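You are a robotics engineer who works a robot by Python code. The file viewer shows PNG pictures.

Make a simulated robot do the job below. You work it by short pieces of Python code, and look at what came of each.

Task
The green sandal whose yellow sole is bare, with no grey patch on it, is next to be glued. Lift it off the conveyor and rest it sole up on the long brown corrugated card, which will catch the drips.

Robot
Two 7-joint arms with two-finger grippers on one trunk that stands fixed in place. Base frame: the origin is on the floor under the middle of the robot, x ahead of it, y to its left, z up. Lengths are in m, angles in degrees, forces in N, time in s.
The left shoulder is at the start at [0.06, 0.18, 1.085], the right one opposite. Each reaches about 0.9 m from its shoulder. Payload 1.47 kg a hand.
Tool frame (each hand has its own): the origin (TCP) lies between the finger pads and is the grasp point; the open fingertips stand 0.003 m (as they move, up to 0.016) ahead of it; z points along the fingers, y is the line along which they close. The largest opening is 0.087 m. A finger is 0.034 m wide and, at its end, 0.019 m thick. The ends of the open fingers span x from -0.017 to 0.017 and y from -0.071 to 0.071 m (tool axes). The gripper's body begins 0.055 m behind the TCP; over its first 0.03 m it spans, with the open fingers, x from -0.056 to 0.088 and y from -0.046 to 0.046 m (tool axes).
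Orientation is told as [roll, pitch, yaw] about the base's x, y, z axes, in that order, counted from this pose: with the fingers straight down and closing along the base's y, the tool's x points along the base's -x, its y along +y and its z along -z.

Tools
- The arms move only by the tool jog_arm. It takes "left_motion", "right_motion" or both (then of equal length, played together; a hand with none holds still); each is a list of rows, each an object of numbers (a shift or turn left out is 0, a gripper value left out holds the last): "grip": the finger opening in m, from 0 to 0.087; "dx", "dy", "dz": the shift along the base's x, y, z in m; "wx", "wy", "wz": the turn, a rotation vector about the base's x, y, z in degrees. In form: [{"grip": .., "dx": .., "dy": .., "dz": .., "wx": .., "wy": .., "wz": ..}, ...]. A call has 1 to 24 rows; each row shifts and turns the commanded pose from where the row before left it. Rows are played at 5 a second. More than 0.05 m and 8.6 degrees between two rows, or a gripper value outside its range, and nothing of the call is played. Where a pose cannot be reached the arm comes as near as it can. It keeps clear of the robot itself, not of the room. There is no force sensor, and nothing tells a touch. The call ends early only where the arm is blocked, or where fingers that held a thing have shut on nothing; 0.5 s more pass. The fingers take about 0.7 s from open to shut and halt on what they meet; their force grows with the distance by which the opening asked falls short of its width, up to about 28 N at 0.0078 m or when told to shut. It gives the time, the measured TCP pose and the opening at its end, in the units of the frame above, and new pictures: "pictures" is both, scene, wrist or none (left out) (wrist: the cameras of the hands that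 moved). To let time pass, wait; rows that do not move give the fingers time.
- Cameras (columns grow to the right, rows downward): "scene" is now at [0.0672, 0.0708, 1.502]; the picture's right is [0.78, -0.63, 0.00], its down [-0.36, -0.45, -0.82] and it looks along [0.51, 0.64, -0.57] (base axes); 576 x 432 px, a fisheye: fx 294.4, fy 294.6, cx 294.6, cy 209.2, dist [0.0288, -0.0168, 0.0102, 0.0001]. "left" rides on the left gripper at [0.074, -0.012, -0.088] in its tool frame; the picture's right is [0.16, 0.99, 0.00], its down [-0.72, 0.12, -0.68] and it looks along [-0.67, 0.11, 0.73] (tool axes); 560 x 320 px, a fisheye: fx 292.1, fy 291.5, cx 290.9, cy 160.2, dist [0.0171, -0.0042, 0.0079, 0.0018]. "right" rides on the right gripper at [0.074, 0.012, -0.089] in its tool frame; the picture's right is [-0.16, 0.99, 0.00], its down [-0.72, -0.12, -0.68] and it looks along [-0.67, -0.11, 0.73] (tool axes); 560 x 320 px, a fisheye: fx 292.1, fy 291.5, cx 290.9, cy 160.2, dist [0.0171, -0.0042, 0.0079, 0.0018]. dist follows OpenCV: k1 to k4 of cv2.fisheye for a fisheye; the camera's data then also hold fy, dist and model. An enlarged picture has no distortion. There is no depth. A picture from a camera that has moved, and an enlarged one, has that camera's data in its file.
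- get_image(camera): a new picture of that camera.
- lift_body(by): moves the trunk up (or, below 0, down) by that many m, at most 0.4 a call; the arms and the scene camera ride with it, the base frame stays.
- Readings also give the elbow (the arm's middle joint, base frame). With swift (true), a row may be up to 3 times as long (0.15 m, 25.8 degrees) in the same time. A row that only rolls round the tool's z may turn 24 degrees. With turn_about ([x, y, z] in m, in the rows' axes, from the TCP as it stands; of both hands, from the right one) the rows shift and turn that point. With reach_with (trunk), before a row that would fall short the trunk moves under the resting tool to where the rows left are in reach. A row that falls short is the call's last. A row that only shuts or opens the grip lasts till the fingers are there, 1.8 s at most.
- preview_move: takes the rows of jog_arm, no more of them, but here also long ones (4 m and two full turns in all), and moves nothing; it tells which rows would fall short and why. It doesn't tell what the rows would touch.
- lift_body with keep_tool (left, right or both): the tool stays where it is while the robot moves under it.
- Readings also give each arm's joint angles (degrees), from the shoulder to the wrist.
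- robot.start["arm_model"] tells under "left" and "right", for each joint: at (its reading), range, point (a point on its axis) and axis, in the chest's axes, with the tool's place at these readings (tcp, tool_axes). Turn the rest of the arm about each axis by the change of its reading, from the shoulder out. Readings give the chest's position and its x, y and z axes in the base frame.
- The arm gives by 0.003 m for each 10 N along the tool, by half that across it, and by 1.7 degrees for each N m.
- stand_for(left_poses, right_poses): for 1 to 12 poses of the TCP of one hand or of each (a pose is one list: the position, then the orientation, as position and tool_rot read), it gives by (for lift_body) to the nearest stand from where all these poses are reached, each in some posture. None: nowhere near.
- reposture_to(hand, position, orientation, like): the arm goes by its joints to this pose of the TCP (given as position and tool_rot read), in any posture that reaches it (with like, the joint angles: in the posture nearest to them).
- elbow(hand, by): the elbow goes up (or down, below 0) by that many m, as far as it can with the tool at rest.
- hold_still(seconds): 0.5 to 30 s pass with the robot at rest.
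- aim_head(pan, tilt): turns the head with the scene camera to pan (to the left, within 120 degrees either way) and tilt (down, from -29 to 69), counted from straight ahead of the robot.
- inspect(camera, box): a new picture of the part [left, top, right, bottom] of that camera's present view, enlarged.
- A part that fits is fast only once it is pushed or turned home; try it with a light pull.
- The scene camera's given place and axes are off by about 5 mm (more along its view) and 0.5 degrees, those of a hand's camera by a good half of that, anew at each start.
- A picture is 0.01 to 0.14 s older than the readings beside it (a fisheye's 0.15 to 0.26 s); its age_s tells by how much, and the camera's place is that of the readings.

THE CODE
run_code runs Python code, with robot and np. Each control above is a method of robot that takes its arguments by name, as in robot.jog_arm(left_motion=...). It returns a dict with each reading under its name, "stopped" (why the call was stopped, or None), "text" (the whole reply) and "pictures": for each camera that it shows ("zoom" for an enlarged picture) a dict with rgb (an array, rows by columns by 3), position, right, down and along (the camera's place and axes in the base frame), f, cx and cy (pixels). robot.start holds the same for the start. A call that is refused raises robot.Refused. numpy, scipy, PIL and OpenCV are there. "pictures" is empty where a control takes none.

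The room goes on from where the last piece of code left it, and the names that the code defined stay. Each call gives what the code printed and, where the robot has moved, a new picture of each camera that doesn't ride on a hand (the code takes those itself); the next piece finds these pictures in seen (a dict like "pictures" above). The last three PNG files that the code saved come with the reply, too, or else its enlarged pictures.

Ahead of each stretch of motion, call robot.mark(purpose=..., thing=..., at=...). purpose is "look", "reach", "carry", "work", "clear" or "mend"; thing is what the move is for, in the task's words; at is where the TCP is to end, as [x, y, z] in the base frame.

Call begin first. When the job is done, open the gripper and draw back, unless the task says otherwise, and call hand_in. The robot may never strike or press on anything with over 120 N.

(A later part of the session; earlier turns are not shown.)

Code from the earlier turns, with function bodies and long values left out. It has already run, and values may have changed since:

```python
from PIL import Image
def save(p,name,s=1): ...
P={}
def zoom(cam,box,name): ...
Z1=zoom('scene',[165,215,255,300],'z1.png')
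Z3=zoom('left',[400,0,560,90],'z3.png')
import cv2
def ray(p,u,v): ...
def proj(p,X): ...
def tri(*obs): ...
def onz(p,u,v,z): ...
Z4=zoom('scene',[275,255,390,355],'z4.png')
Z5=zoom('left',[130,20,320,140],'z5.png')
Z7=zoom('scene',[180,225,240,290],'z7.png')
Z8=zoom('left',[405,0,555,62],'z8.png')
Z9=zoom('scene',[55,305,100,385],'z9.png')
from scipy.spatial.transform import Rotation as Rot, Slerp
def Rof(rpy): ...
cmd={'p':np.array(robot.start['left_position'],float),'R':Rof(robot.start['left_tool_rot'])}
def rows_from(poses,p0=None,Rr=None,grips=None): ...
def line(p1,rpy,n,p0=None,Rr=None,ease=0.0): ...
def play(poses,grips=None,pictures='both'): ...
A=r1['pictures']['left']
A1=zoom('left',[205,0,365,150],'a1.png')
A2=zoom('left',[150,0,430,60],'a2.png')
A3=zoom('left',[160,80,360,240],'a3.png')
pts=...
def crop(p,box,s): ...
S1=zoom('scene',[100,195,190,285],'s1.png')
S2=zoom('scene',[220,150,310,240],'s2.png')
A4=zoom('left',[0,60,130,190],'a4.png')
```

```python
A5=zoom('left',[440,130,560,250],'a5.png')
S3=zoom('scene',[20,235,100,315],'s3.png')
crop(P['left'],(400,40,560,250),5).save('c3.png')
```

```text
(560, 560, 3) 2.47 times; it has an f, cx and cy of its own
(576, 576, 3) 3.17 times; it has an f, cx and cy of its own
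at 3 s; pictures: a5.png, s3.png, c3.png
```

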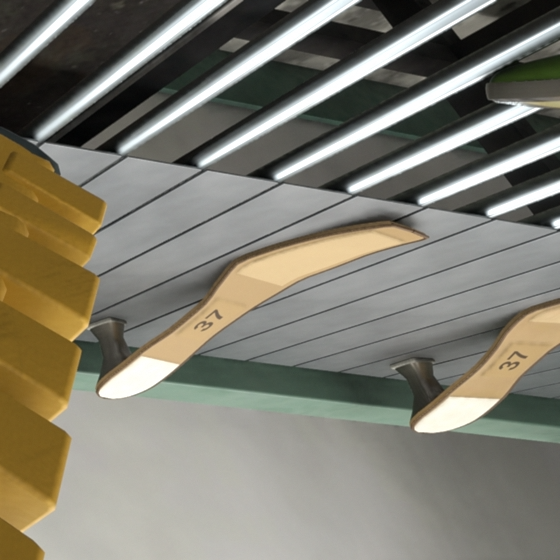

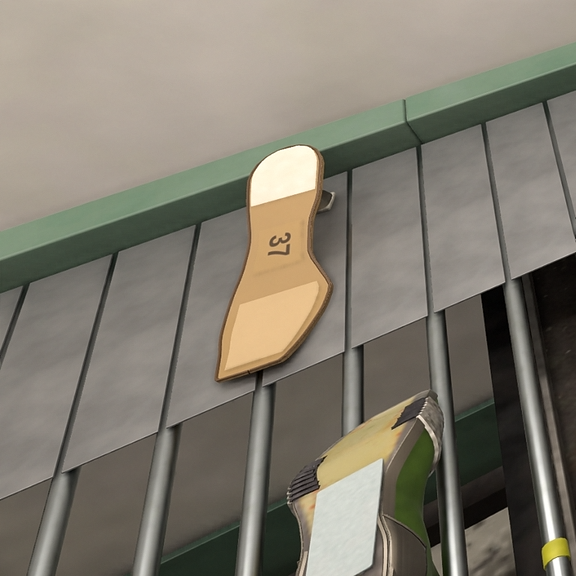

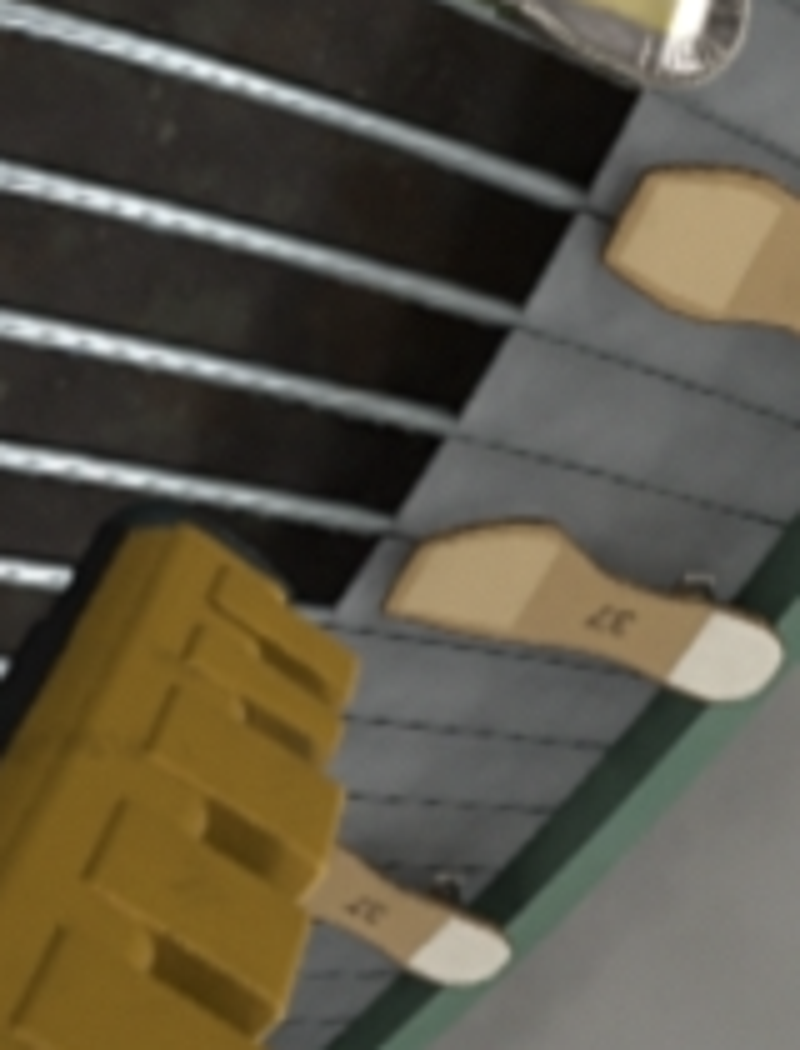

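```python
from scipy.optimize import least_squares
L0=P['left']
def c3(u,v): return (L0,400+(u+.5)/5-.5,40+(v+.5)/5-.5)
gaps=[(0,(Z7,313,73)),(1,(Z7,413,28))]
gaps+=[(k,(S1,u,v)) for k,u,v in [(-3,474,305),(-4,395,342),(-5,312,376),(-6,224,415),(-7,130,456),(-8,30,499)]]
gaps+=[(k,(S2,u,v)) for k,u,v in [(3,182,414),(2,107,446),(4,254,384),(5,322,354),(6,386,326),(7,448,299),(8,507,274),(9,564,250)]]
gaps+=[(k,(S3,u,v)) for k,u,v in [(-9,508,281),(-10,432,314),(-11,348,350),(-12,258,388),(-13,163,428),(-14,57,474)]]
gaps+=[(k,(A3,u,v)) for k,u,v in [(0,110,124),(-1,226,145),(-3,450,184),(-4,552,201)]]
gaps+=[(k,(A4,u,v)) for k,u,v in [(2,517,239),(3,408,220),(4,296,202),(5,177,181),(6,48,159)]]
gaps+=[(k,(A5,u,v)) for k,u,v in [(-12,422,208),(-11,353,194),(-10,280,182),(-9,203,169),(-8,124,155),(-7,42,141),(-13,490,219)]]
gaps+=[(k,c3(u,v)) for k,u,v in [(0,582,207),(1,520,322),(2,455,435),(3,385,533)]]
gaps+=[(k,(Z8,u,v)) for k,u,v in [(0,318,434),(1,260,496),(2,215,544)]]
pts['hc-x']=[(Z8,338,246),(A1,331,271),(Z7,194,229)]
pts['hc+x']=[(Z8,293,322.5),(A1,195,261),(Z7,270,182)]
pts.pop('rodend')
pts.update({
'c1':[(Z4,54,190),(Z5,501,228)],'c2':[(Z4,185,99),(Z5,483,406)],'c3':[(Z4,482,319),(Z5,111,381)],'c4':[(Z4,357,451),(Z5,50,192)],
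'screw':[(Z4,240,456),(Z5,123,107)],'phone':[(Z4,124,276),(Z5,355,193)],'ym1':[(Z4,200,40),(Z5,532,467)],'ym2':[(Z1,285,555),(Z3,68,28)],
'toe-x':[(Z7,388,482),(Z8,57,212)],'toe+x':[(Z7,472,430),(Z8,30,290)],
'I1_37':[(S1,400,186),(A3,387,355)],'I4_37':[(S2,341,186),(A4,116,343)],'I0_37':[(S3,279,244),(A5,208,320)],
'I3_tip':[(S2,216,370),(A4,342,241),c3(385,610)],'I0_tip':[(S3,216,380),(A5,427,237)],
'hc+x_low':[(Z8,270.5,338),(A1,149,238)],
'red':[(Z7,170,121),(A1,229,439)],
})
def camid(p):
    q=np.array(p['position'])
    return 0 if q[2]>1.4 else (2 if q[1]<0.2 else 1)
def corr(p,off):
    o=off[camid(p)]; M=np.stack([p['right'],p['down'],p['along']],1)
    M2=M@Rot.from_rotvec(o[3:]).as_matrix()
    q=dict(p); q['position']=np.array(p['position'])+M@o[:3]; q['right'],q['down'],q['along']=M2.T
    return q
def BA():
    names=list(pts)
    x0=np.concatenate([np.zeros(18),[0.39,1.0,0.75,0.065,0]]+[tri(*pts[n])[0] for n in names])
    def res(x):
        off=x[:18].reshape(3,6); g=x[18:23]; X=x[23:].reshape(-1,3); r=[]
        def e(p,u,v,Q): return (proj(corr(p,off),Q)[0]-[u,v])/max(1.0,p['f']*0.0012)
        for k,(p,u,v) in gaps: r+=list(e(p,u,v,np.array([g[0]+k*g[3],g[1]+k*g[4],g[2]])))
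        for n,Q in zip(names,X):
            for p,u,v in pts[n]: r+=list(e(p,u,v,Q))
        D=dict(zip(names,X))
        zc=np.array([D[c][2] for c in('c1','c2','c3','c4')]); r+=list((zc-zc.mean())/0.002)
        r.append((D['ym1'][2]-D['ym2'][2])/0.001)
        for i,(a,b) in enumerate([(.005,.5),(.003,.3),(.003,.3)]): r+=list(off[i,:3]/a)+list(off[i,3:]/np.radians(b))
        return np.array(r)
    s=least_squares(res,x0,loss='soft_l1',x_scale=0.01)
    off=s.x[:18].reshape(3,6)
    print('rms',np.sqrt((s.fun**2).mean()),np.abs(s.fun).max()); print(off[:,:3].round(4),np.degrees(off[:,3:]).round(2)); print('slat',s.x[18:23].round(4))
    D=dict(zip(names,s.x[23:].reshape(-1,3)))
    for n in names: print(n,D[n].round(4),[ (proj(corr(p,off),D[n])[0]-[u,v]).round(1).tolist() for p,u,v in pts[n]])
    print(s.fun[:2*len(gaps)].round(1))
    return off,D
off,D=BA()
```

```text
rms 1.1296092718273163 7.0553227036266435
[[ 0.0053  0.0072  0.0002]
 [ 0.0026  0.0006 -0.0014]
 [ 0.     -0.     -0.    ]] [[ 0.72  0.19 -0.03]
 [-0.11 -0.02  0.34]
 [-0.    0.   -0.  ]]
slat [3.801e-01 9.786e-01 7.734e-01 5.810e-02 5.000e-04]
sA_front [0.2705 0.7494 0.8094] [[-1.6, 2.1], [2.1, 0.9], [0.6, 1.1]]
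sA_back [0.2714 0.7925 0.8176] [[-1.9, 0.5], [0.4, 0.5], [-0.3, 0.6]]
sB_front [0.3162 0.7312 0.8018] [[-1.3, 1.4], [1.4, 0.4], [2.1, -1.0]]
sB_back [0.3136 0.7699 0.8192] [[0.2, 0.3], [0.2, -0.0], [0.6, 0.7]]
hc-x [0.2664 0.8487 0.8186] [[-1.1, 0.1], [0.2, 0.5], [-1.2, 0.3]]
hc+x [0.3052 0.8469 0.8283] [[0.8, -1.2], [-0.5, -0.5], [0.2, -2.1]]
ins_b [0.4006 1.0058 0.7733] [[1.9, -1.0], [-1.1, -0.8], [-0.4, -0.7]]
ins_a [0.3508 0.9751 0.7946] [[7.1, -6.0], [-0.9, -0.8], [6.5, -1.7]]
c1 [0.4182 0.5364 0.7946] [[-0.9, -0.1], [-0.2, 0.2]]
c2 [0.5436 0.5451 0.7922] [[-1.4, -1.5], [-0.6, 0.0]]
c3 [0.5588 0.2943 0.7961] [[-0.1, 0.8], [0.1, 0.2]]
c4 [0.4354 0.2851 0.7978] [[-0.6, 2.1], [0.1, 0.5]]
screw [0.3885 0.3284 0.7871] [[-1.2, 0.7], [-0.1, 0.4]]
phone [0.4096 0.4526 0.7989] [[0.3, -0.2], [0.0, -0.1]]
ym1 [0.6095 0.5956 0.7703] [[1.4, 0.9], [0.5, -0.1]]
ym2 [0.2054 0.6566 0.77  ] [[-3.0, -3.1], [-0.7, -0.1]]
toe-x [0.2784 0.6932 0.778 ] [[-0.9, -0.1], [-0.1, 0.1]]
toe+x [0.3219 0.6981 0.7758] [[0.7, -0.0], [0.1, -0.1]]
I1_37 [0.203  1.1276 0.8014] [[0.1, 0.9], [-0.1, 0.2]]
I4_37 [0.8031 1.1395 0.7975] [[0.5, 0.7], [0.0, 0.2]]
I0_37 [-0.299   1.1239  0.8008] [[0.3, 1.5], [-0.2, 0.8]]
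I3_tip [0.5957 1.0003 0.781 ] [[0.5, 0.3], [-0.0, -0.1], [1.5, -0.1]]
I0_tip [-0.3393  0.99    0.7842] [[0.2, 0.7], [-0.1, 0.4]]
hc+x_low [0.3197 0.8624 0.8034] [[0.8, -0.1], [-0.2, -0.4]]
red [0.2851 0.9138 0.8314] [[-0.4, -0.6], [-0.0, -0.1]]
[-0.  -0.5 -1.1  0.7  0.6  1.1  1.2 -1.   1.3 -0.1  1.3 -0.8  1.5 -1.2
  1.4 -1.2 -0.  -0.2  0.1 -0.2 -0.4 -0.5 -0.5 -0.1 -0.2 -0.  -0.2  0.2
 -0.2  0.  -0.4 -0.1  0.8 -0.5 -0.5 -0.2  0.  -0.4  0.2  0.1 -1.7  1.7
 -1.1  1.  -0.8  0.6  2.4  0.   0.5 -0.9  2.  -0.2 -0.6 -0.2  0.8  0.3
 -0.7 -1.1 -1.7 -0.7  0.5 -0.4  0.9 -1.1 -0.7  0.8 -1.1  0.2 -0.5  0.1
 -1.   0.5 -1.9  0.3  0.9 -0.4  1.2 -0.5  0.9 -0.3  1.2 -1.3  2.8 -0.9
 -1.4 -4.9  3.3 -3.9  2.8  1.8]
at 3 s; pictures: none, as the robot has not moved
```

```python
pts.pop('ins_a'); gaps=[g for g in gaps if not (g[1][0] is Z8 and g[0] in(0,1,2))]
import io,contextlib
with contextlib.redirect_stdout(io.StringIO()): off,D=BA()
for n in ['sA_front','sA_back','sB_front','sB_back','hc-x','hc+x','red','toe-x','toe+x','hc+x_low','c1','c2','c3','c4','screw']: print(n,D[n].round(4))
def ortho(p,xr,yr,zf,s=3000):
    xs=np.arange(xr[0],xr[1],1/s); ys=np.arange(yr[1],yr[0],-1/s)
    X,Y=np.meshgrid(xs,ys); Q=np.stack([X.ravel(),Y.ravel(),zf(X.ravel(),Y.ravel())],1)
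    uv=proj(corr(p,off),Q).reshape(*X.shape,2).astype(np.float32)
    im=cv2.remap(np.ascontiguousarray(p['rgb']),uv[...,0],uv[...,1],cv2.INTER_LINEAR)
    for x in np.arange(np.ceil(xr[0]*50)/50,xr[1],0.02):
        u=int((x-xr[0])*s); im[::4,u]=(255,0,0); cv2.putText(im,'%.2f'%x,(u+1,12),0,0.4,(0,255,255))
    for y in np.arange(np.ceil(yr[0]*50)/50+0.02,yr[1],0.02):
        v=int((yr[1]-y)*s); im[v,::4]=(255,0,0); cv2.putText(im,'%.2f'%y,(0,v-2),0,0.4,(0,255,255))
    return im
zf=lambda x,y: np.interp(y,[0.695,0.73,0.75,0.77,0.79,0.85,0.914,0.94],[0.777,0.801,0.811,0.817,0.819,0.823,0.831,0.831])
Image.fromarray(np.hstack([ortho(p,(0.23,0.36),(0.68,0.96),zf) for p in (Z7,Z8,A2)])).save('o.png')
```

```text
sA_front [0.2707 0.7493 0.8101]
sA_back [0.2715 0.7918 0.8191]
sB_front [0.3162 0.7311 0.8025]
sB_back [0.3136 0.7695 0.8202]
hc-x [0.2666 0.8476 0.8203]
hc+x [0.3052 0.8458 0.8299]
red [0.2851 0.9132 0.8323]
toe-x [0.2788 0.6931 0.7787]
toe+x [0.3222 0.6979 0.7765]
hc+x_low [0.3194 0.8587 0.8083]
c1 [0.4183 0.5363 0.7955]
c2 [0.5435 0.5449 0.7933]
c3 [0.5586 0.2945 0.7971]
c4 [0.4354 0.2854 0.7986]
screw [0.3886 0.3286 0.7879]
at 3 s; pictures: o.png
```

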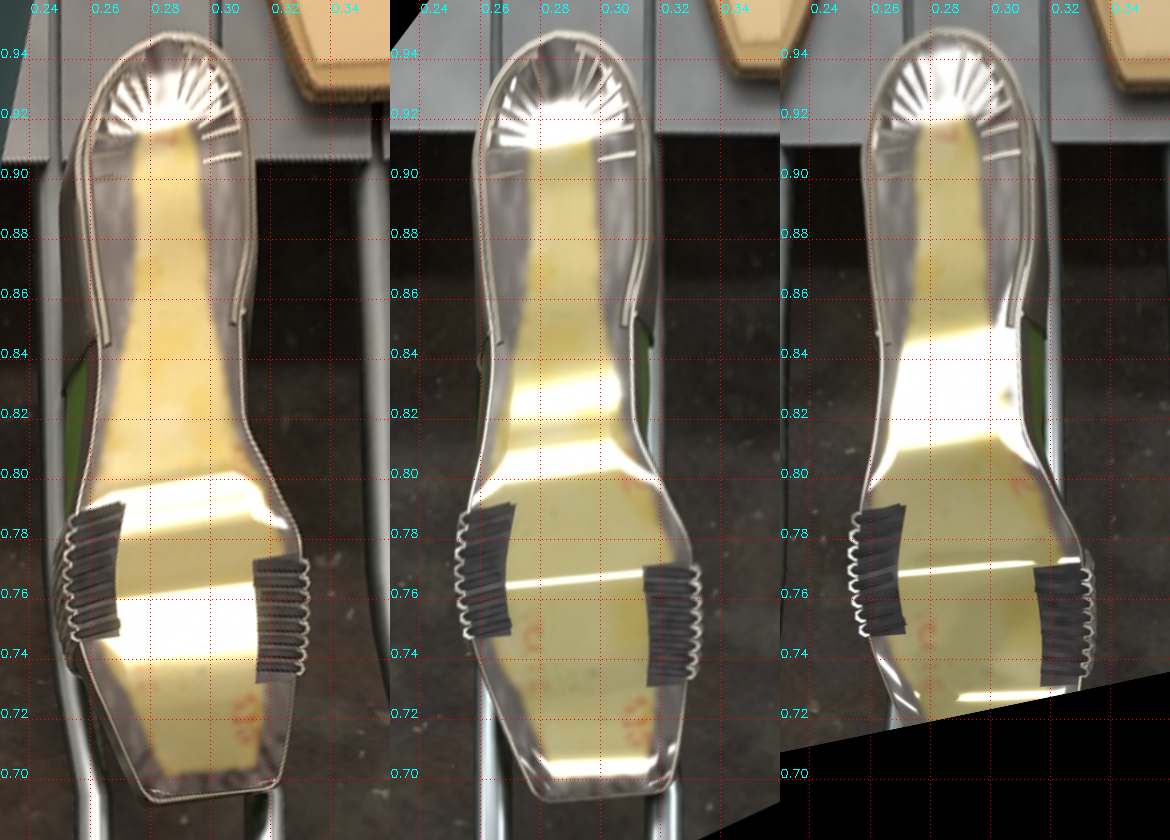

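```python
robot.mark(purpose='reach',thing='green sandal with the bare yellow sole',at=[0.289,0.835,0.803])
r2=play(line([0.289,0.816,0.865],[0,-15,93.5],4,ease=0.3),pictures='wrist')
B=robot.get_image(camera='left')['pictures']['left']; save(B,'b.png',2)
B1=zoom('left',[180,0,400,220],'b1.png')
B2=zoom('left',[150,0,430,100],'b2.png')
```

```text
time_s: 4.6
left_position: [0.2891, 0.8159, 0.8633]
left_tool_rot: [-0.2, -15.0, 93.4]
left_finger_gap: 0.0868
left_joint angles: [55.8, 45.4, -22.6, 64.7, 3.8, 39.4, 24.0]
left_elbow: [0.2064, 0.4882, 1.2157]
right_position: [0.5551, 0.0949, 1.0852]
right_tool_rot: [0.0, 0.0, 0.0]
right_finger_gap: 0.0866
right_joint angles: [-35.3, 45.5, -3.7, 75.9, -15.1, 70.3, 39.0]
right_elbow: [0.2938, -0.105, 1.3551]
left joints allow a turn about the tool's z of: [230.0, -170.0]
trunk travel left (down, up): [-0.085, 0.145]
chest position: [0.0303, 0.0004, 1.0856]
chest axes: [[1.0, 0.0, 0.0001], [0.0, 1.0, 0.0001], [-0.0001, -0.0001, 1.0]]
head pan, tilt: [51.0, 35.0]
(560, 560, 3) 2.18 times; it has an f, cx and cy of its own
(560, 560, 3) 1.65 times; it has an f, cx and cy of its own
at 5 s; pictures: scene, b.png, b1.png, b2.png
```

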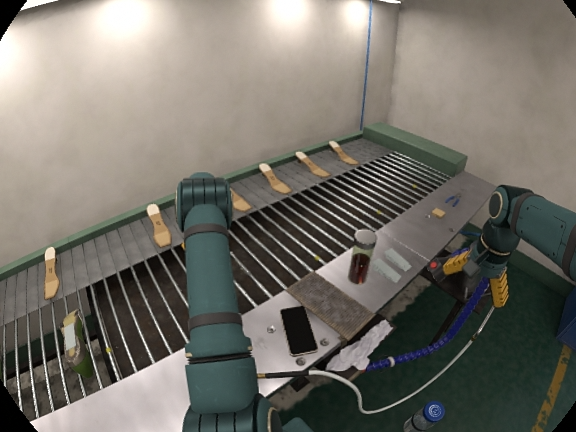

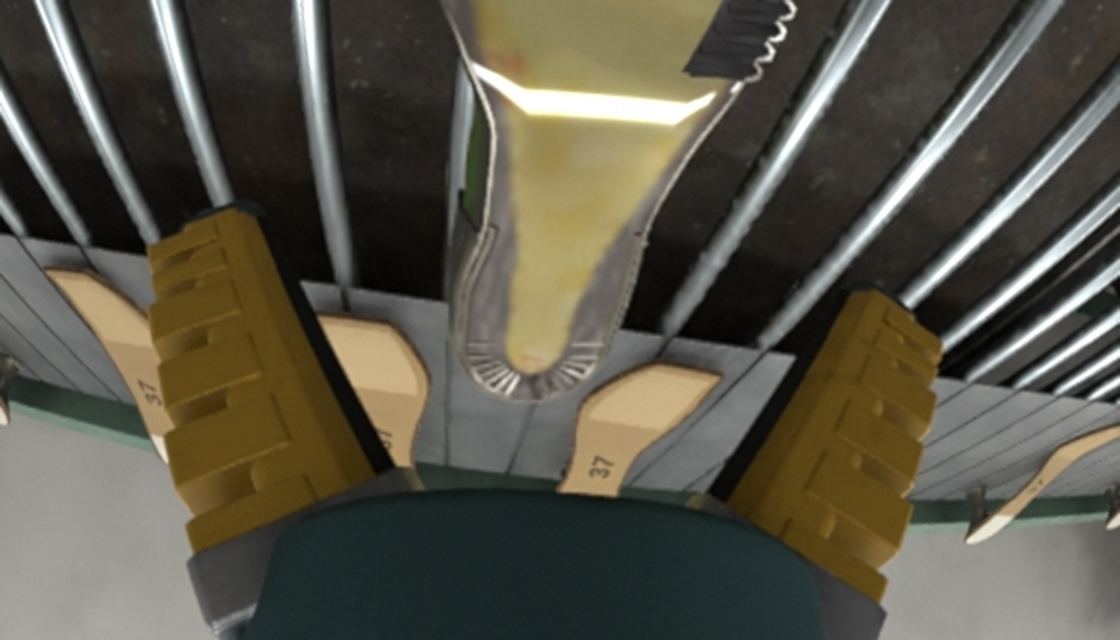

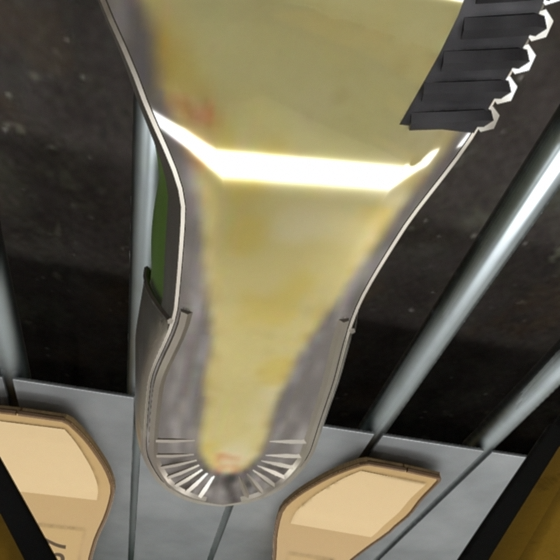

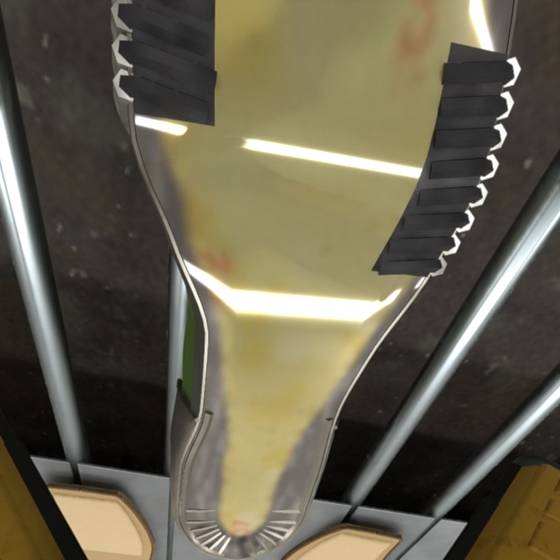

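```python
pts['sA_front'].append((B2,451,43)); pts['sA_back'].append((B1,400,124)); pts['sB_back'].append((B2,214,125))
pts['hc-x'].append((B1,339,319)); pts['hc+x'].append((B1,192,313)); pts['red'].append((B1,228,461)); pts['hc+x_low'].append((B1,146,268))
pts['heel']=[(A1,219,503),(B1,221,505)]
pts['red2']=[(A1,203,68),(B1,198,110)]
gaps+=[(0,(B1,9,378)),(-3,(B1,377,433)),(-4,(B1,486,449))]
off,D=BA()
zf=lambda x,y: np.interp(y,[0.695,0.73,0.75,0.77,0.79,0.85,0.914,0.94],[0.777,0.802,0.812,0.819,0.820,0.825,0.833,0.833])
Image.fromarray(np.hstack([ortho(p,(0.23,0.36),(0.68,0.96),zf) for p in (Z8,A2,B2)])).save('o.png')
```

```text
rms 1.2182464767660055 6.11541126397924
[[ 0.0085  0.0076 -0.0012]
 [ 0.0013  0.0036  0.0031]
 [ 0.      0.     -0.    ]] [[ 0.74 -0.17 -0.39]
 [ 0.45  0.59  0.1 ]
 [-0.   -0.   -0.  ]]
slat [0.3778 0.9848 0.7681 0.0586 0.0012]
sA_front [0.2685 0.7526 0.8056] [[-0.6, 0.9], [4.7, -0.1], [0.1, -0.3], [-0.1, 0.2]]
sA_back [0.2691 0.7951 0.8161] [[-0.1, -0.2], [5.5, -0.5], [-0.6, -3.5], [-1.2, 0.2]]
sB_front [0.3157 0.7355 0.796 ] [[-1.4, 1.9], [2.3, 0.4], [3.5, -1.2]]
sB_back [0.3117 0.7735 0.8148] [[0.5, -1.0], [3.4, -2.8], [0.6, 0.7], [-1.4, 0.5]]
hc-x [0.2639 0.8521 0.8161] [[-0.6, 0.2], [2.0, 0.4], [-0.8, -3.1], [-0.6, -0.2]]
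hc+x [0.3032 0.8551 0.8205] [[1.9, -1.9], [0.5, -0.6], [-1.1, -1.9], [-2.5, -0.1]]
ins_b [0.3997 1.0192 0.7624] [[0.9, -0.5], [-0.7, -0.5], [-0.7, 0.0]]
c1 [0.4196 0.5393 0.7896] [[-0.5, 0.2], [-0.1, 0.2]]
c2 [0.5446 0.5491 0.7875] [[-2.3, -0.6], [-0.6, 0.3]]
c3 [0.5634 0.2975 0.7897] [[-1.3, 1.9], [-0.1, 1.0]]
c4 [0.4395 0.2869 0.7919] [[-0.8, 2.4], [0.1, 0.5]]
screw [0.3918 0.3299 0.7817] [[-1.0, 0.6], [-0.1, 0.4]]
phone [0.4116 0.455  0.7943] [[0.5, -0.3], [0.1, -0.2]]
ym1 [0.6106 0.6006 0.7644] [[0.5, 2.8], [0.5, 0.2]]
ym2 [0.2038 0.6592 0.7641] [[-3.5, -2.8], [-0.7, -0.0]]
toe-x [0.2774 0.6966 0.7725] [[-0.7, -0.1], [-0.1, 0.1]]
toe+x [0.3211 0.7017 0.7705] [[1.0, -0.0], [0.1, -0.1]]
I1_37 [0.1972 1.1342 0.7946] [[0.1, 1.9], [-0.2, 0.4]]
I4_37 [0.8045 1.1539 0.7899] [[1.0, 1.6], [0.0, 0.3]]
I0_37 [-0.3084  1.1239  0.7946] [[0.3, 2.4], [-0.2, 1.0]]
I3_tip [0.5931 1.0072 0.777 ] [[0.2, 0.5], [-0.0, -0.1], [1.7, 0.4]]
I0_tip [-0.3471  0.988   0.7793] [[0.3, 0.7], [-0.1, 0.5]]
hc+x_low [0.3188 0.8784 0.7852] [[0.1, -1.2], [-0.2, -0.1], [-0.2, 0.1]]
red [0.2827 0.9192 0.8273] [[0.4, -3.0], [-0.6, 0.0], [0.8, -0.2]]
heel [0.2803 0.955  0.8276] [[-0.0, -0.0], [0.0, 0.0]]
red2 [0.3085 0.816  0.7938] [[2.6, 0.4], [-1.2, -0.3]]
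[ 0.4 -0.6 -0.7  0.6  1.1  0.9  1.7 -1.2  1.9 -0.2  1.8 -0.9  2.  -1.3
  1.8 -1.2  0.2 -0.3  0.4 -0.3 -0.2 -0.6 -0.3 -0.2 -0.1 -0.1 -0.2  0.1
 -0.2 -0.  -0.5 -0.1  1.1 -0.4 -0.4 -0.1  0.1 -0.1 -0.   0.5 -2.2  2.2
 -1.9  1.7 -1.1  0.4  2.1 -0.2  0.  -1.2  1.5 -0.5 -0.7 -0.3  0.8  0.3
 -0.6 -1.2 -1.4 -0.7  0.8 -0.4  0.5 -1.4 -1.2  0.5 -1.6 -0.1 -1.  -0.2
 -1.5  0.2 -2.4 -0.   0.4 -0.8  0.8 -0.4  0.6 -0.   1.1 -0.9  2.9 -0.3
  0.9  5.8  4.5  2.8  6.1  2.2]
at 5 s; pictures: o.png
```

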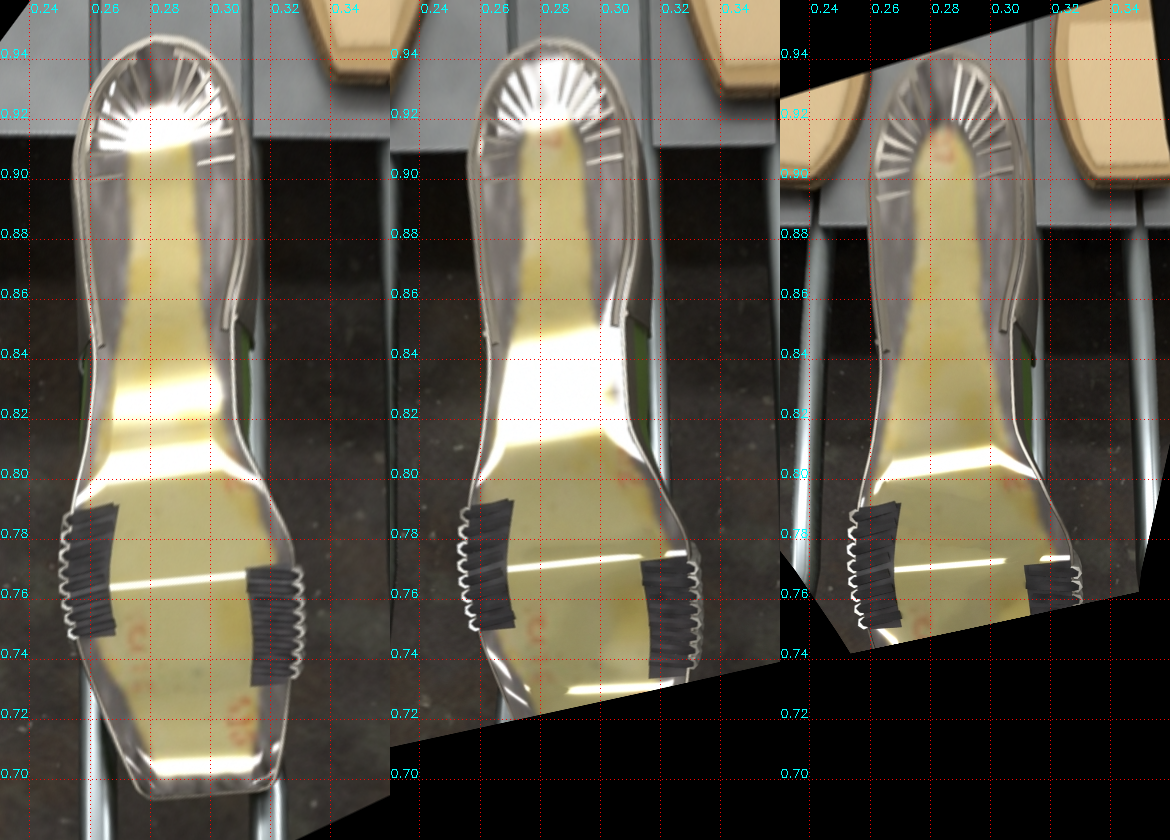

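```python
pts.pop('red2')
def key(p): return tuple(np.round(p['position'],2))
def corr(p,off):
    o=off[camid(p)]+ (off.get(key(p),0) if camid(p)==1 else 0); M=np.stack([p['right'],p['down'],p['along']],1)
    M2=M@Rot.from_rotvec(o[3:]).as_matrix()
    q=dict(p); q['position']=np.array(p['position'])+M@o[:3]; q['right'],q['down'],q['along']=M2.T
    return q
def BA(verbose=True):
    names=list(pts)
    allp={id(o[0]):o[0] for n in names for o in pts[n]}; allp.update({id(g[1][0]):g[1][0] for g in gaps})
    keys=[0,1,2]+sorted({key(p) for p in allp.values() if camid(p)==1}); m=6*len(keys)
    x0=np.concatenate([np.zeros(m),[0.38,0.98,0.77,0.058,0]]+[D[n] if n in D else tri(*pts[n])[0] for n in names])
    def res(x):
        off=dict(zip(keys,x[:m].reshape(-1,6))); g=x[m:m+5]; X=x[m+5:].reshape(-1,3); r=[]
        C={i:corr(p,off) for i,p in allp.items()}
        def e(p,u,v,Q): return (proj(C[id(p)],Q)[0]-[u,v])/max(1.0,p['f']*0.001)
        for k,(p,u,v) in gaps: r+=list(e(p,u,v,np.array([g[0]+k*g[3],g[1]+k*g[4],g[2]]))/1.5)
        for n,Q in zip(names,X):
            for p,u,v in pts[n]: r+=list(e(p,u,v,Q))
        DD=dict(zip(names,X))
        zc=np.array([DD[c][2] for c in('c1','c2','c3','c4')]); r+=list((zc-zc.mean())/0.002)
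        r.append((DD['ym1'][2]-DD['ym2'][2])/0.002)
        for k in keys:
            a,b={0:(.005,.5),1:(.003,.3),2:(.003,.3)}.get(k,(.001,.2)); r+=list(off[k][:3]/a)+list(off[k][3:]/np.radians(b))
        return np.array(r)
    s=least_squares(res,x0,loss='soft_l1',x_scale=0.01,max_nfev=40)
    off=dict(zip(keys,s.x[:m].reshape(-1,6)))
    print('rms',np.sqrt((s.fun**2).mean()),np.abs(s.fun).max())
    for k in keys: print(k,off[k][:3].round(4),np.degrees(off[k][3:]).round(2))
    print('slat',s.x[m:m+5].round(4))
    DD=dict(zip(names,s.x[m+5:].reshape(-1,3)))
    for n in names: print(n,DD[n].round(4),[ (proj(corr(p,off),DD[n])[0]-[u,v]).round(1).tolist() for p,u,v in pts[n]])
    return off,DD
off,D=BA()
```

```text
rms 0.5528689879807379 2.0679658647791386
0 [ 0.0038 -0.0001 -0.0056] [ 0.3   0.34 -0.13]
1 [ 0.0029 -0.0003  0.0008] [-0.17  0.1   0.09]
2 [-0. -0.  0.] [0. 0. 0.]
(np.float64(0.26), np.float64(0.5), np.float64(1.21)) [ 0.0002 -0.0001  0.0002] [-0.06  0.12 -0.11]
(np.float64(0.31), np.float64(0.68), np.float64(1.03)) [ 0.0015 -0.0008  0.0002] [ 0.05 -0.4   0.41]
(np.float64(0.31), np.float64(0.72), np.float64(0.93)) [-0.0014  0.001  -0.0003] [-0.06  0.15 -0.05]
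slat [3.808e-01 9.824e-01 7.678e-01 5.870e-02 2.000e-04]
sA_front [0.2698 0.7503 0.8067] [[-0.5, 1.2], [-0.1, 0.1], [0.5, 2.4], [0.4, 0.3]]
sA_back [0.2705 0.7919 0.8175] [[-0.2, 0.3], [0.4, 0.1], [-0.4, -0.2], [-0.2, -0.1]]
sB_front [0.3149 0.7317 0.8001] [[-0.2, -0.2], [-0.1, 0.0], [0.0, -0.5]]
sB_back [0.3121 0.7691 0.8192] [[1.2, -0.8], [-0.1, -0.9], [-1.0, 0.6], [-0.3, 0.1]]
hc-x [0.2657 0.8477 0.8185] [[-0.3, 1.2], [0.3, 0.8], [-0.3, -0.5], [0.2, -0.6]]
hc+x [0.3041 0.8476 0.8255] [[0.8, -1.5], [0.0, -0.6], [-0.9, 0.2], [-0.8, 0.2]]
ins_b [0.3987 1.0023 0.774 ] [[-0.4, 0.1], [0.1, -0.0], [-1.5, -1.0]]
c1 [0.4213 0.5384 0.7879] [[-0.5, 0.4], [-0.1, 0.3]]
c2 [0.5495 0.5482 0.7837] [[-1.4, -1.0], [-0.8, 0.1]]
c3 [0.5664 0.2938 0.7881] [[-0.0, 0.1], [0.1, 0.0]]
c4 [0.4405 0.2844 0.7911] [[-0.0, 0.7], [0.2, 0.2]]
screw [0.3927 0.3279 0.7802] [[0.1, -0.1], [0.0, -0.1]]
phone [0.4128 0.4537 0.7931] [[0.6, -0.4], [0.1, -0.3]]
ym1 [0.6151 0.5994 0.763 ] [[0.0, 0.2], [0.1, 0.1]]
ym2 [0.2054 0.6584 0.7629] [[-0.5, -0.2], [-0.2, 0.0]]
toe-x [0.2786 0.6941 0.7748] [[0.4, 0.0], [0.1, -0.1]]
toe+x [0.3222 0.6994 0.7723] [[0.8, -0.1], [0.2, -0.2]]
I1_37 [0.2026 1.1327 0.7968] [[0.0, 0.1], [-0.0, 0.0]]
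I4_37 [0.8036 1.1375 0.7949] [[0.4, 0.5], [0.0, 0.2]]
I0_37 [-0.3049  1.1326  0.7955] [[0.1, 0.6], [-0.1, 0.5]]
I3_tip [0.5965 1.0006 0.7775] [[-0.0, 0.6], [-0.0, 0.1], [-0.1, 0.3]]
I0_tip [-0.3465  0.9976  0.7787] [[0.1, 0.3], [-0.0, 0.3]]
hc+x_low [0.3193 0.8689 0.7933] [[0.2, -0.9], [-0.4, -0.2], [-0.0, 0.1]]
red [0.2847 0.912  0.8312] [[1.6, -0.7], [-0.4, 0.3], [0.7, -0.3]]
heel [0.2828 0.9465 0.8322] [[0.7, 0.0], [-0.8, -0.0]]
at 5 s; pictures: none, as the robot has not moved
```

```python
robot.mark(purpose='reach',thing='green sandal with the bare yellow sole',at=[0.2875,0.837,0.798])
ps=line([0.2875,0.837,0.798],[0,-15,93.5],4,ease=0.4)
r3=play(ps+[ps[-1]],grips=[None]*4+[0.0],pictures='wrist')
C=robot.get_image(camera='left')['pictures']['left']; save(C,'c.png',2)
C1=zoom('left',[140,0,440,260],'c1.png')
```

```text
time_s: 7.0
left_position: [0.2864, 0.8384, 0.7956]
left_tool_rot: [0.3, -14.8, 93.6]
left_finger_gap: 0.0618
left_joint angles: [60.1, 56.0, -21.0, 53.4, 5.4, 39.9, 23.5]
left_elbow: [0.2121, 0.5051, 1.1523]
right_position: [0.5551, 0.0953, 1.0851]
right_tool_rot: [0.0, 0.0, 0.0]
right_finger_gap: 0.0866
right_joint angles: [-35.3, 45.5, -3.7, 75.8, -15.1, 70.4, 39.0]
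right_elbow: [0.2938, -0.105, 1.3551]
left joints allow a turn about the tool's z of: [220.0, -170.0]
trunk travel left (down, up): [-0.085, 0.145]
chest position: [0.0304, 0.0008, 1.0856]
chest axes: [[1.0, 0.0, 0.0], [0.0, 1.0, -0.0003], [0.0, 0.0003, 1.0]]
head pan, tilt: [51.0, 35.0]
(560, 560, 3) 1.52 times; it has an f, cx and cy of its own
at 7 s; pictures: scene, c.png, c1.png
```

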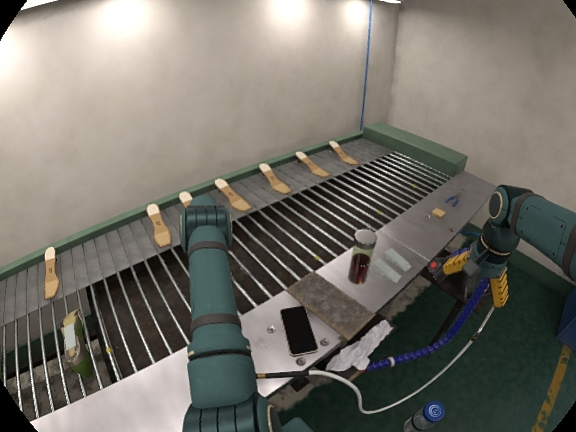

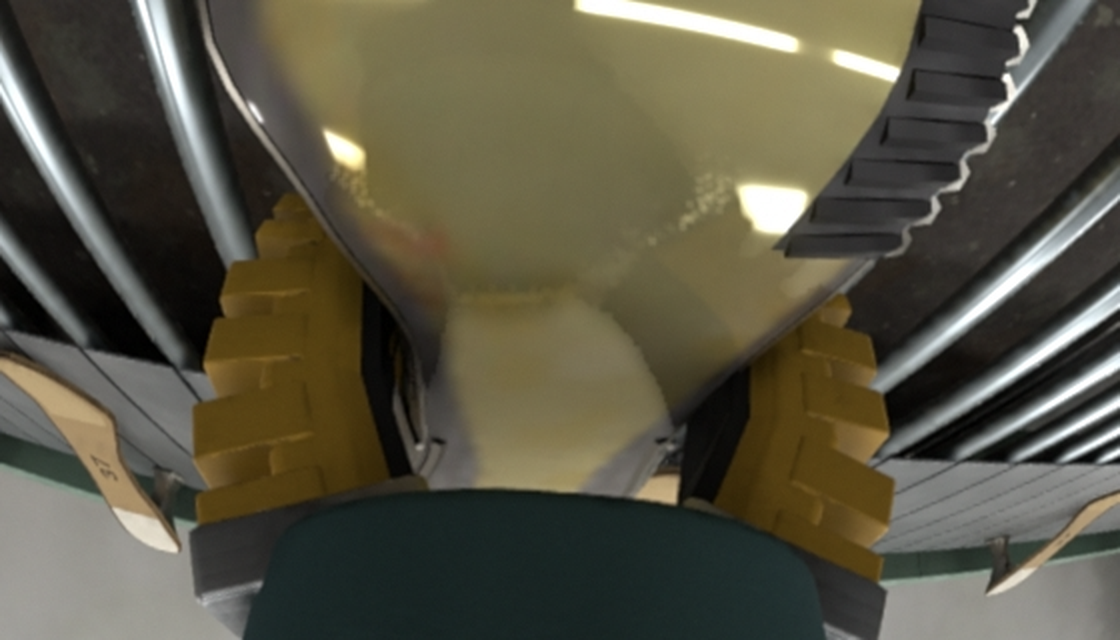

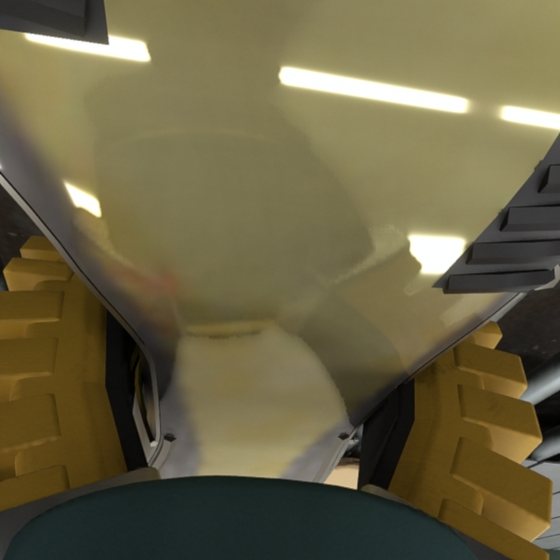

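```python
def bez(Ps,t):
    Ps=[np.array(p,float) for p in Ps]
    while len(Ps)>1: Ps=[a+(b-a)*t for a,b in zip(Ps,Ps[1:])]
    return Ps[0]
p0=cmd['p'].copy()
dense=[p0+[0,0,z] for z in np.linspace(0,0.055,20)]+[bez([p0+[0,0,0.055],p0+[0,0,0.2],[0.46,0.49,0.985],[0.488,0.435,0.93]],t) for t in np.linspace(0,1,200)[1:]]
dense=np.array(dense); sl=np.r_[0,np.cumsum(np.linalg.norm(np.diff(dense,axis=0),axis=1))]
w=np.array([.25,.45,.65,.8,.9]+[1]*11+[.9,.7,.5,.25]); ss=np.cumsum(w)/w.sum()*sl[-1]
rots=line([0,0,0],[0,-15,94],len(ss))
ps=[(np.array([np.interp(s,sl,dense[:,i]) for i in range(3)]),r[1]) for s,r in zip(ss,rots)]
pv=robot.preview_move(left_motion=rows_from(ps)); print(sl[-1],pv['text'])
if 'every row is in reach' in pv['text']:
    robot.mark(purpose='carry',thing='green sandal with the bare yellow sole',at=[0.488,0.435,0.93])
    r4=play(ps)
    E=robot.get_image(camera='left')['pictures']['left']; save(E,'e.png',2)
    E1=zoom('scene',[270,205,410,345],'e1.png')
```

```text
0.5613219100366124 every row is in reach
time_s: 11.4
left_position: [0.49, 0.4369, 0.929]
left_tool_rot: [-0.1, -14.9, 94.0]
left_finger_gap: 0.0618
left_joint angles: [-7.7, 33.8, -40.4, 106.2, -19.7, 33.6, 84.5]
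left_elbow: [0.2869, 0.2717, 1.3597]
right_position: [0.5555, 0.0952, 1.0848]
right_tool_rot: [0.0, 0.0, 0.0]
right_finger_gap: 0.0866
right_joint angles: [-35.3, 45.5, -3.7, 75.9, -15.1, 70.2, 39.0]
right_elbow: [0.2938, -0.105, 1.3551]
left joints allow a turn about the tool's z of: [290.0, -150.0]
trunk travel left (down, up): [-0.085, 0.145]
chest position: [0.0298, 0.0004, 1.0858]
chest axes: [[1.0, 0.0, -0.0004], [0.0, 1.0, -0.0003], [0.0004, 0.0003, 1.0]]
head pan, tilt: [51.0, 35.0]
(576, 576, 3) 3.65 times; it has an f, cx and cy of its own
at 11 s; pictures: scene, e.png, e1.png
```

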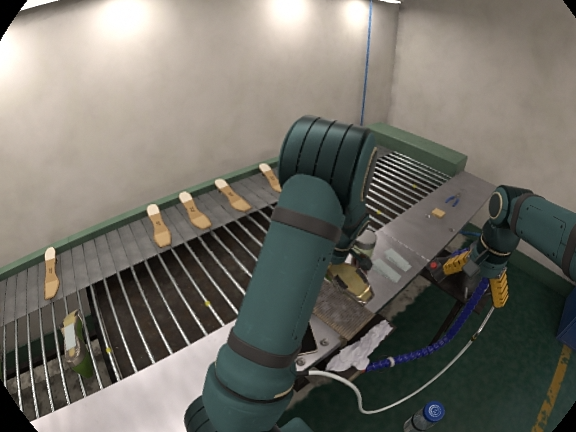

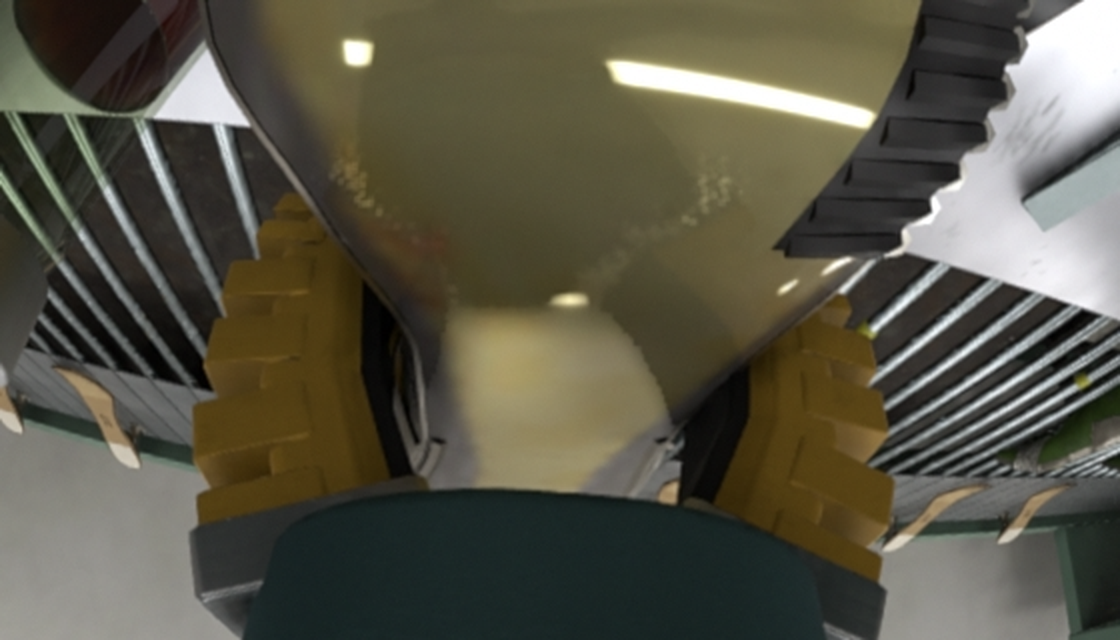

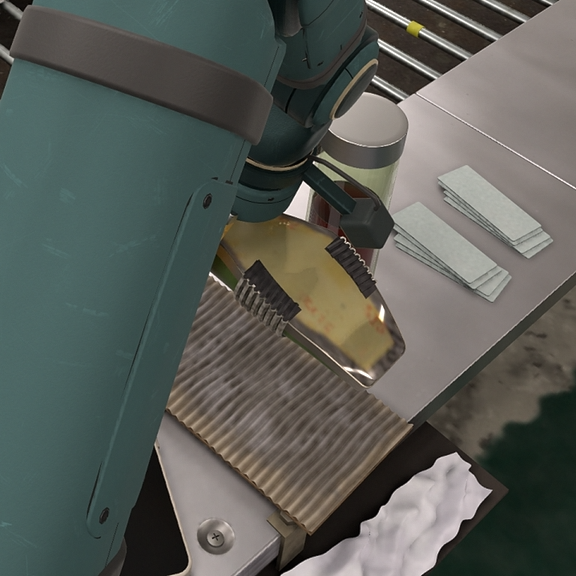

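```python
RR=robot.get_image(camera='right')['pictures']['right']; save(RR,'rr.png',2)
R1=zoom('right',[440,0,560,60],'r1.png')
T1=zoom('left',[495,185,560,250],'t1.png')
```

```text
(560, 560, 3) 2.13 times; it has an f, cx and cy of its own
(560, 560, 3) 3.82 times; it has an f, cx and cy of its own
at 11 s; pictures: rr.png, r1.png, t1.png
```

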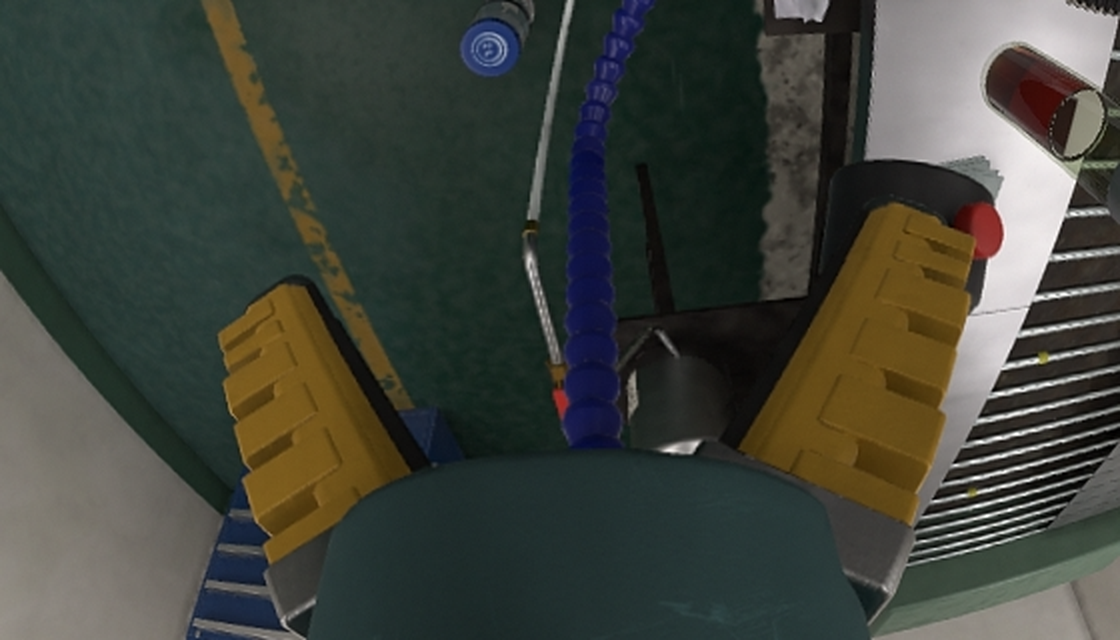

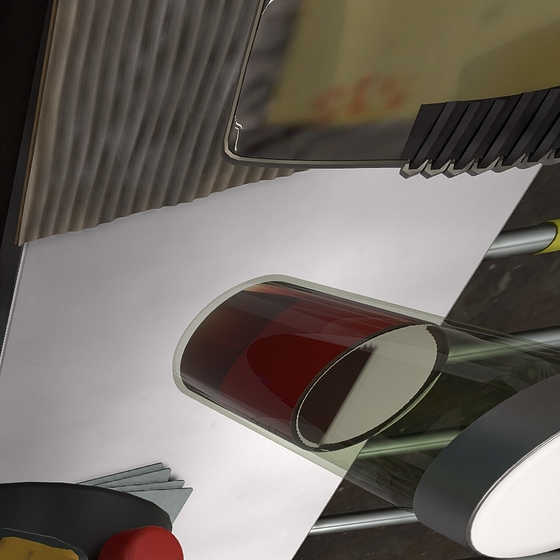

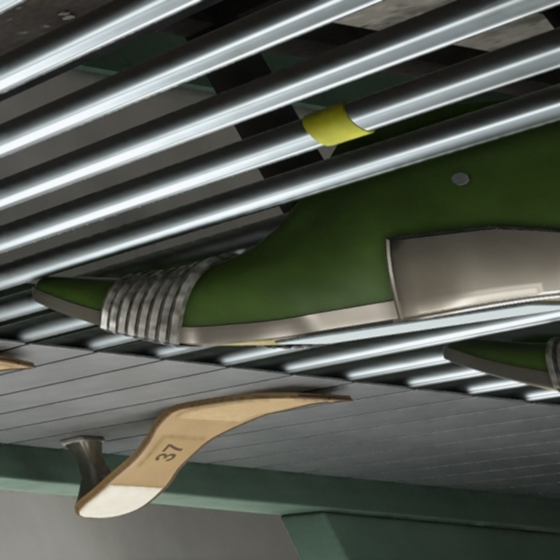

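```python
T2=zoom('left',[520,150,560,270],'t2.png')
T3=zoom('left',[535,178,560,238],'t3.png')
T4=zoom('scene',[60,335,100,385],'t4.png')
```

```text
(560, 560, 3) 3.16 times; it has an f, cx and cy of its own
(560, 560, 3) 6.32 times; it has an f, cx and cy of its own
(576, 576, 3) 5.51 times; it has an f, cx and cy of its own
at 11 s; pictures: t2.png, t3.png, t4.png
```

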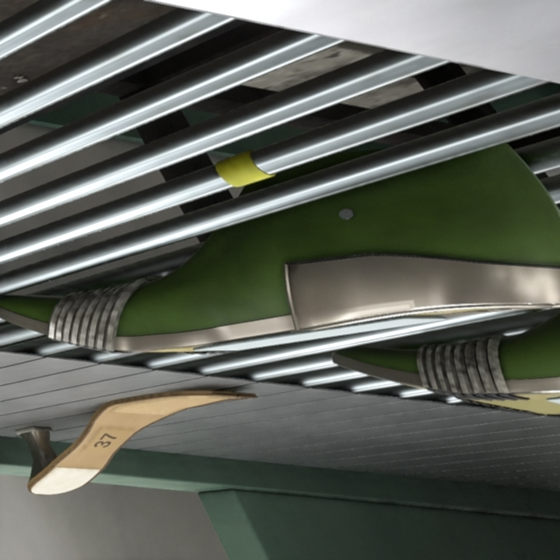

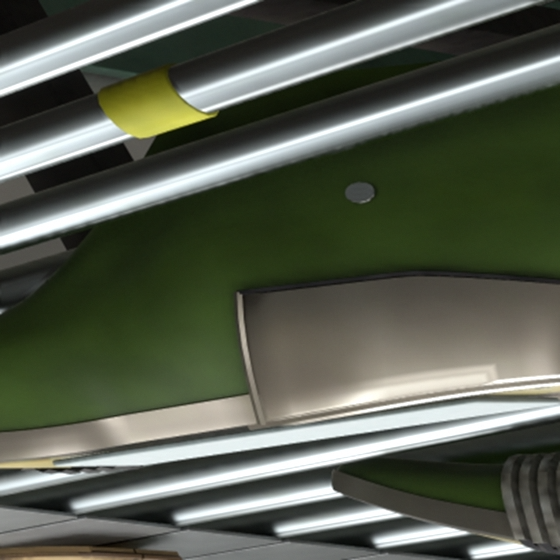

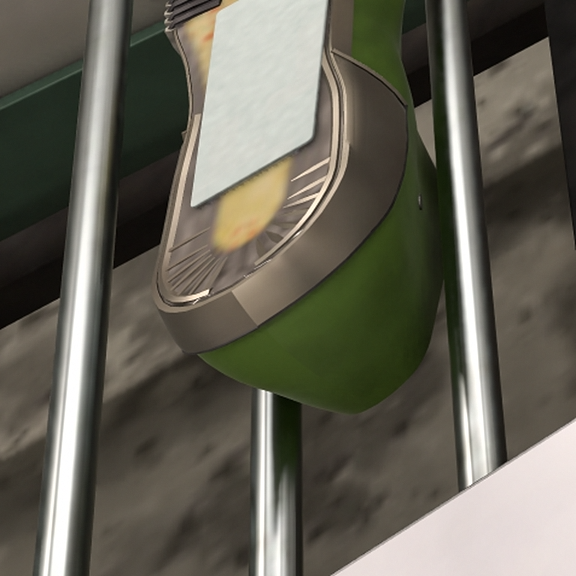

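```python
def ctri(*o): return tri(*[(corr(p,off),u,v) for p,u,v in o])
tw={'rivet':[(T4,419,201),(T3,359,192)],'cnt_low':[(T4,408,108),(T3,238,292)],'cnt_up':[(T4,333,50),(T3,262,423)],
'cone_back':[(T4,362,412),(T2,500,143)],'toe':[(S3,432,390),(T1,33,288)],'ym':[(Z9,540,240),(T3,152,103)],'I_37':[(Z9,316,256),(T3,560,400)]}
for k,o in tw.items(): print(k,ctri(*o))
def side(p,O,ey,ez,yr,zr,s=3500):
    ys=np.arange(yr[0],yr[1],1/s); zs=np.arange(zr[1],zr[0],-1/s); Y,Z=np.meshgrid(ys,zs)
    Q=O+Y.reshape(-1,1)*ey+Z.reshape(-1,1)*ez
    uv=proj(corr(p,off),Q).reshape(*Y.shape,2).astype(np.float32)
    src=(255*(p['rgb']/255.)**0.6).astype(np.uint8)
    im=cv2.remap(src,uv[...,0],uv[...,1],cv2.INTER_LINEAR)
    for y in np.arange(np.ceil(yr[0]*50)/50,yr[1]-1e-4,0.02):
        u=int((y-yr[0])*s); im[::4,u]=(255,0,0); cv2.putText(im,'%.2f'%y,(u+1,12),0,0.4,(0,255,255))
    for z in np.arange(np.ceil(zr[0]*50)/50+0.02,zr[1],0.02):
        v=int((zr[1]-z)*s); im[v,::4]=(255,0,0); cv2.putText(im,'%.2f'%z,(0,v-2),0,0.4,(0,255,255))
    return im
a=np.radians(15); O=np.array([-0.2355,0,0.762]); ez=np.array([-np.sin(a),0,np.cos(a)]); ey=np.array([0,1.,0])
Image.fromarray(np.vstack([side(p,O,ey,ez,(0.62,0.94),(-0.06,0.10)) for p in (T1,T2)])).save('side.png')
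```

```text
rivet (array([-0.2116,  0.6724,  0.7779]), [0.0011, 0.0011])
cnt_low (array([-0.2068,  0.7051,  0.7955]), [0.0021, 0.0021])
cnt_up (array([-0.2168,  0.7221,  0.8276]), [0.0015, 0.0015])
cone_back (array([-0.24  ,  0.6149,  0.7566]), [0.0022, 0.0022])
toe (array([-0.2073,  0.8761,  0.7733]), [0.0012, 0.0012])
ym (array([-0.1458,  0.6691,  0.7616]), [0.0013, 0.0013])
I_37 (array([-0.218 ,  0.6677,  0.8386]), [0.0025, 0.0025])
at 11 s; pictures: side.png
```

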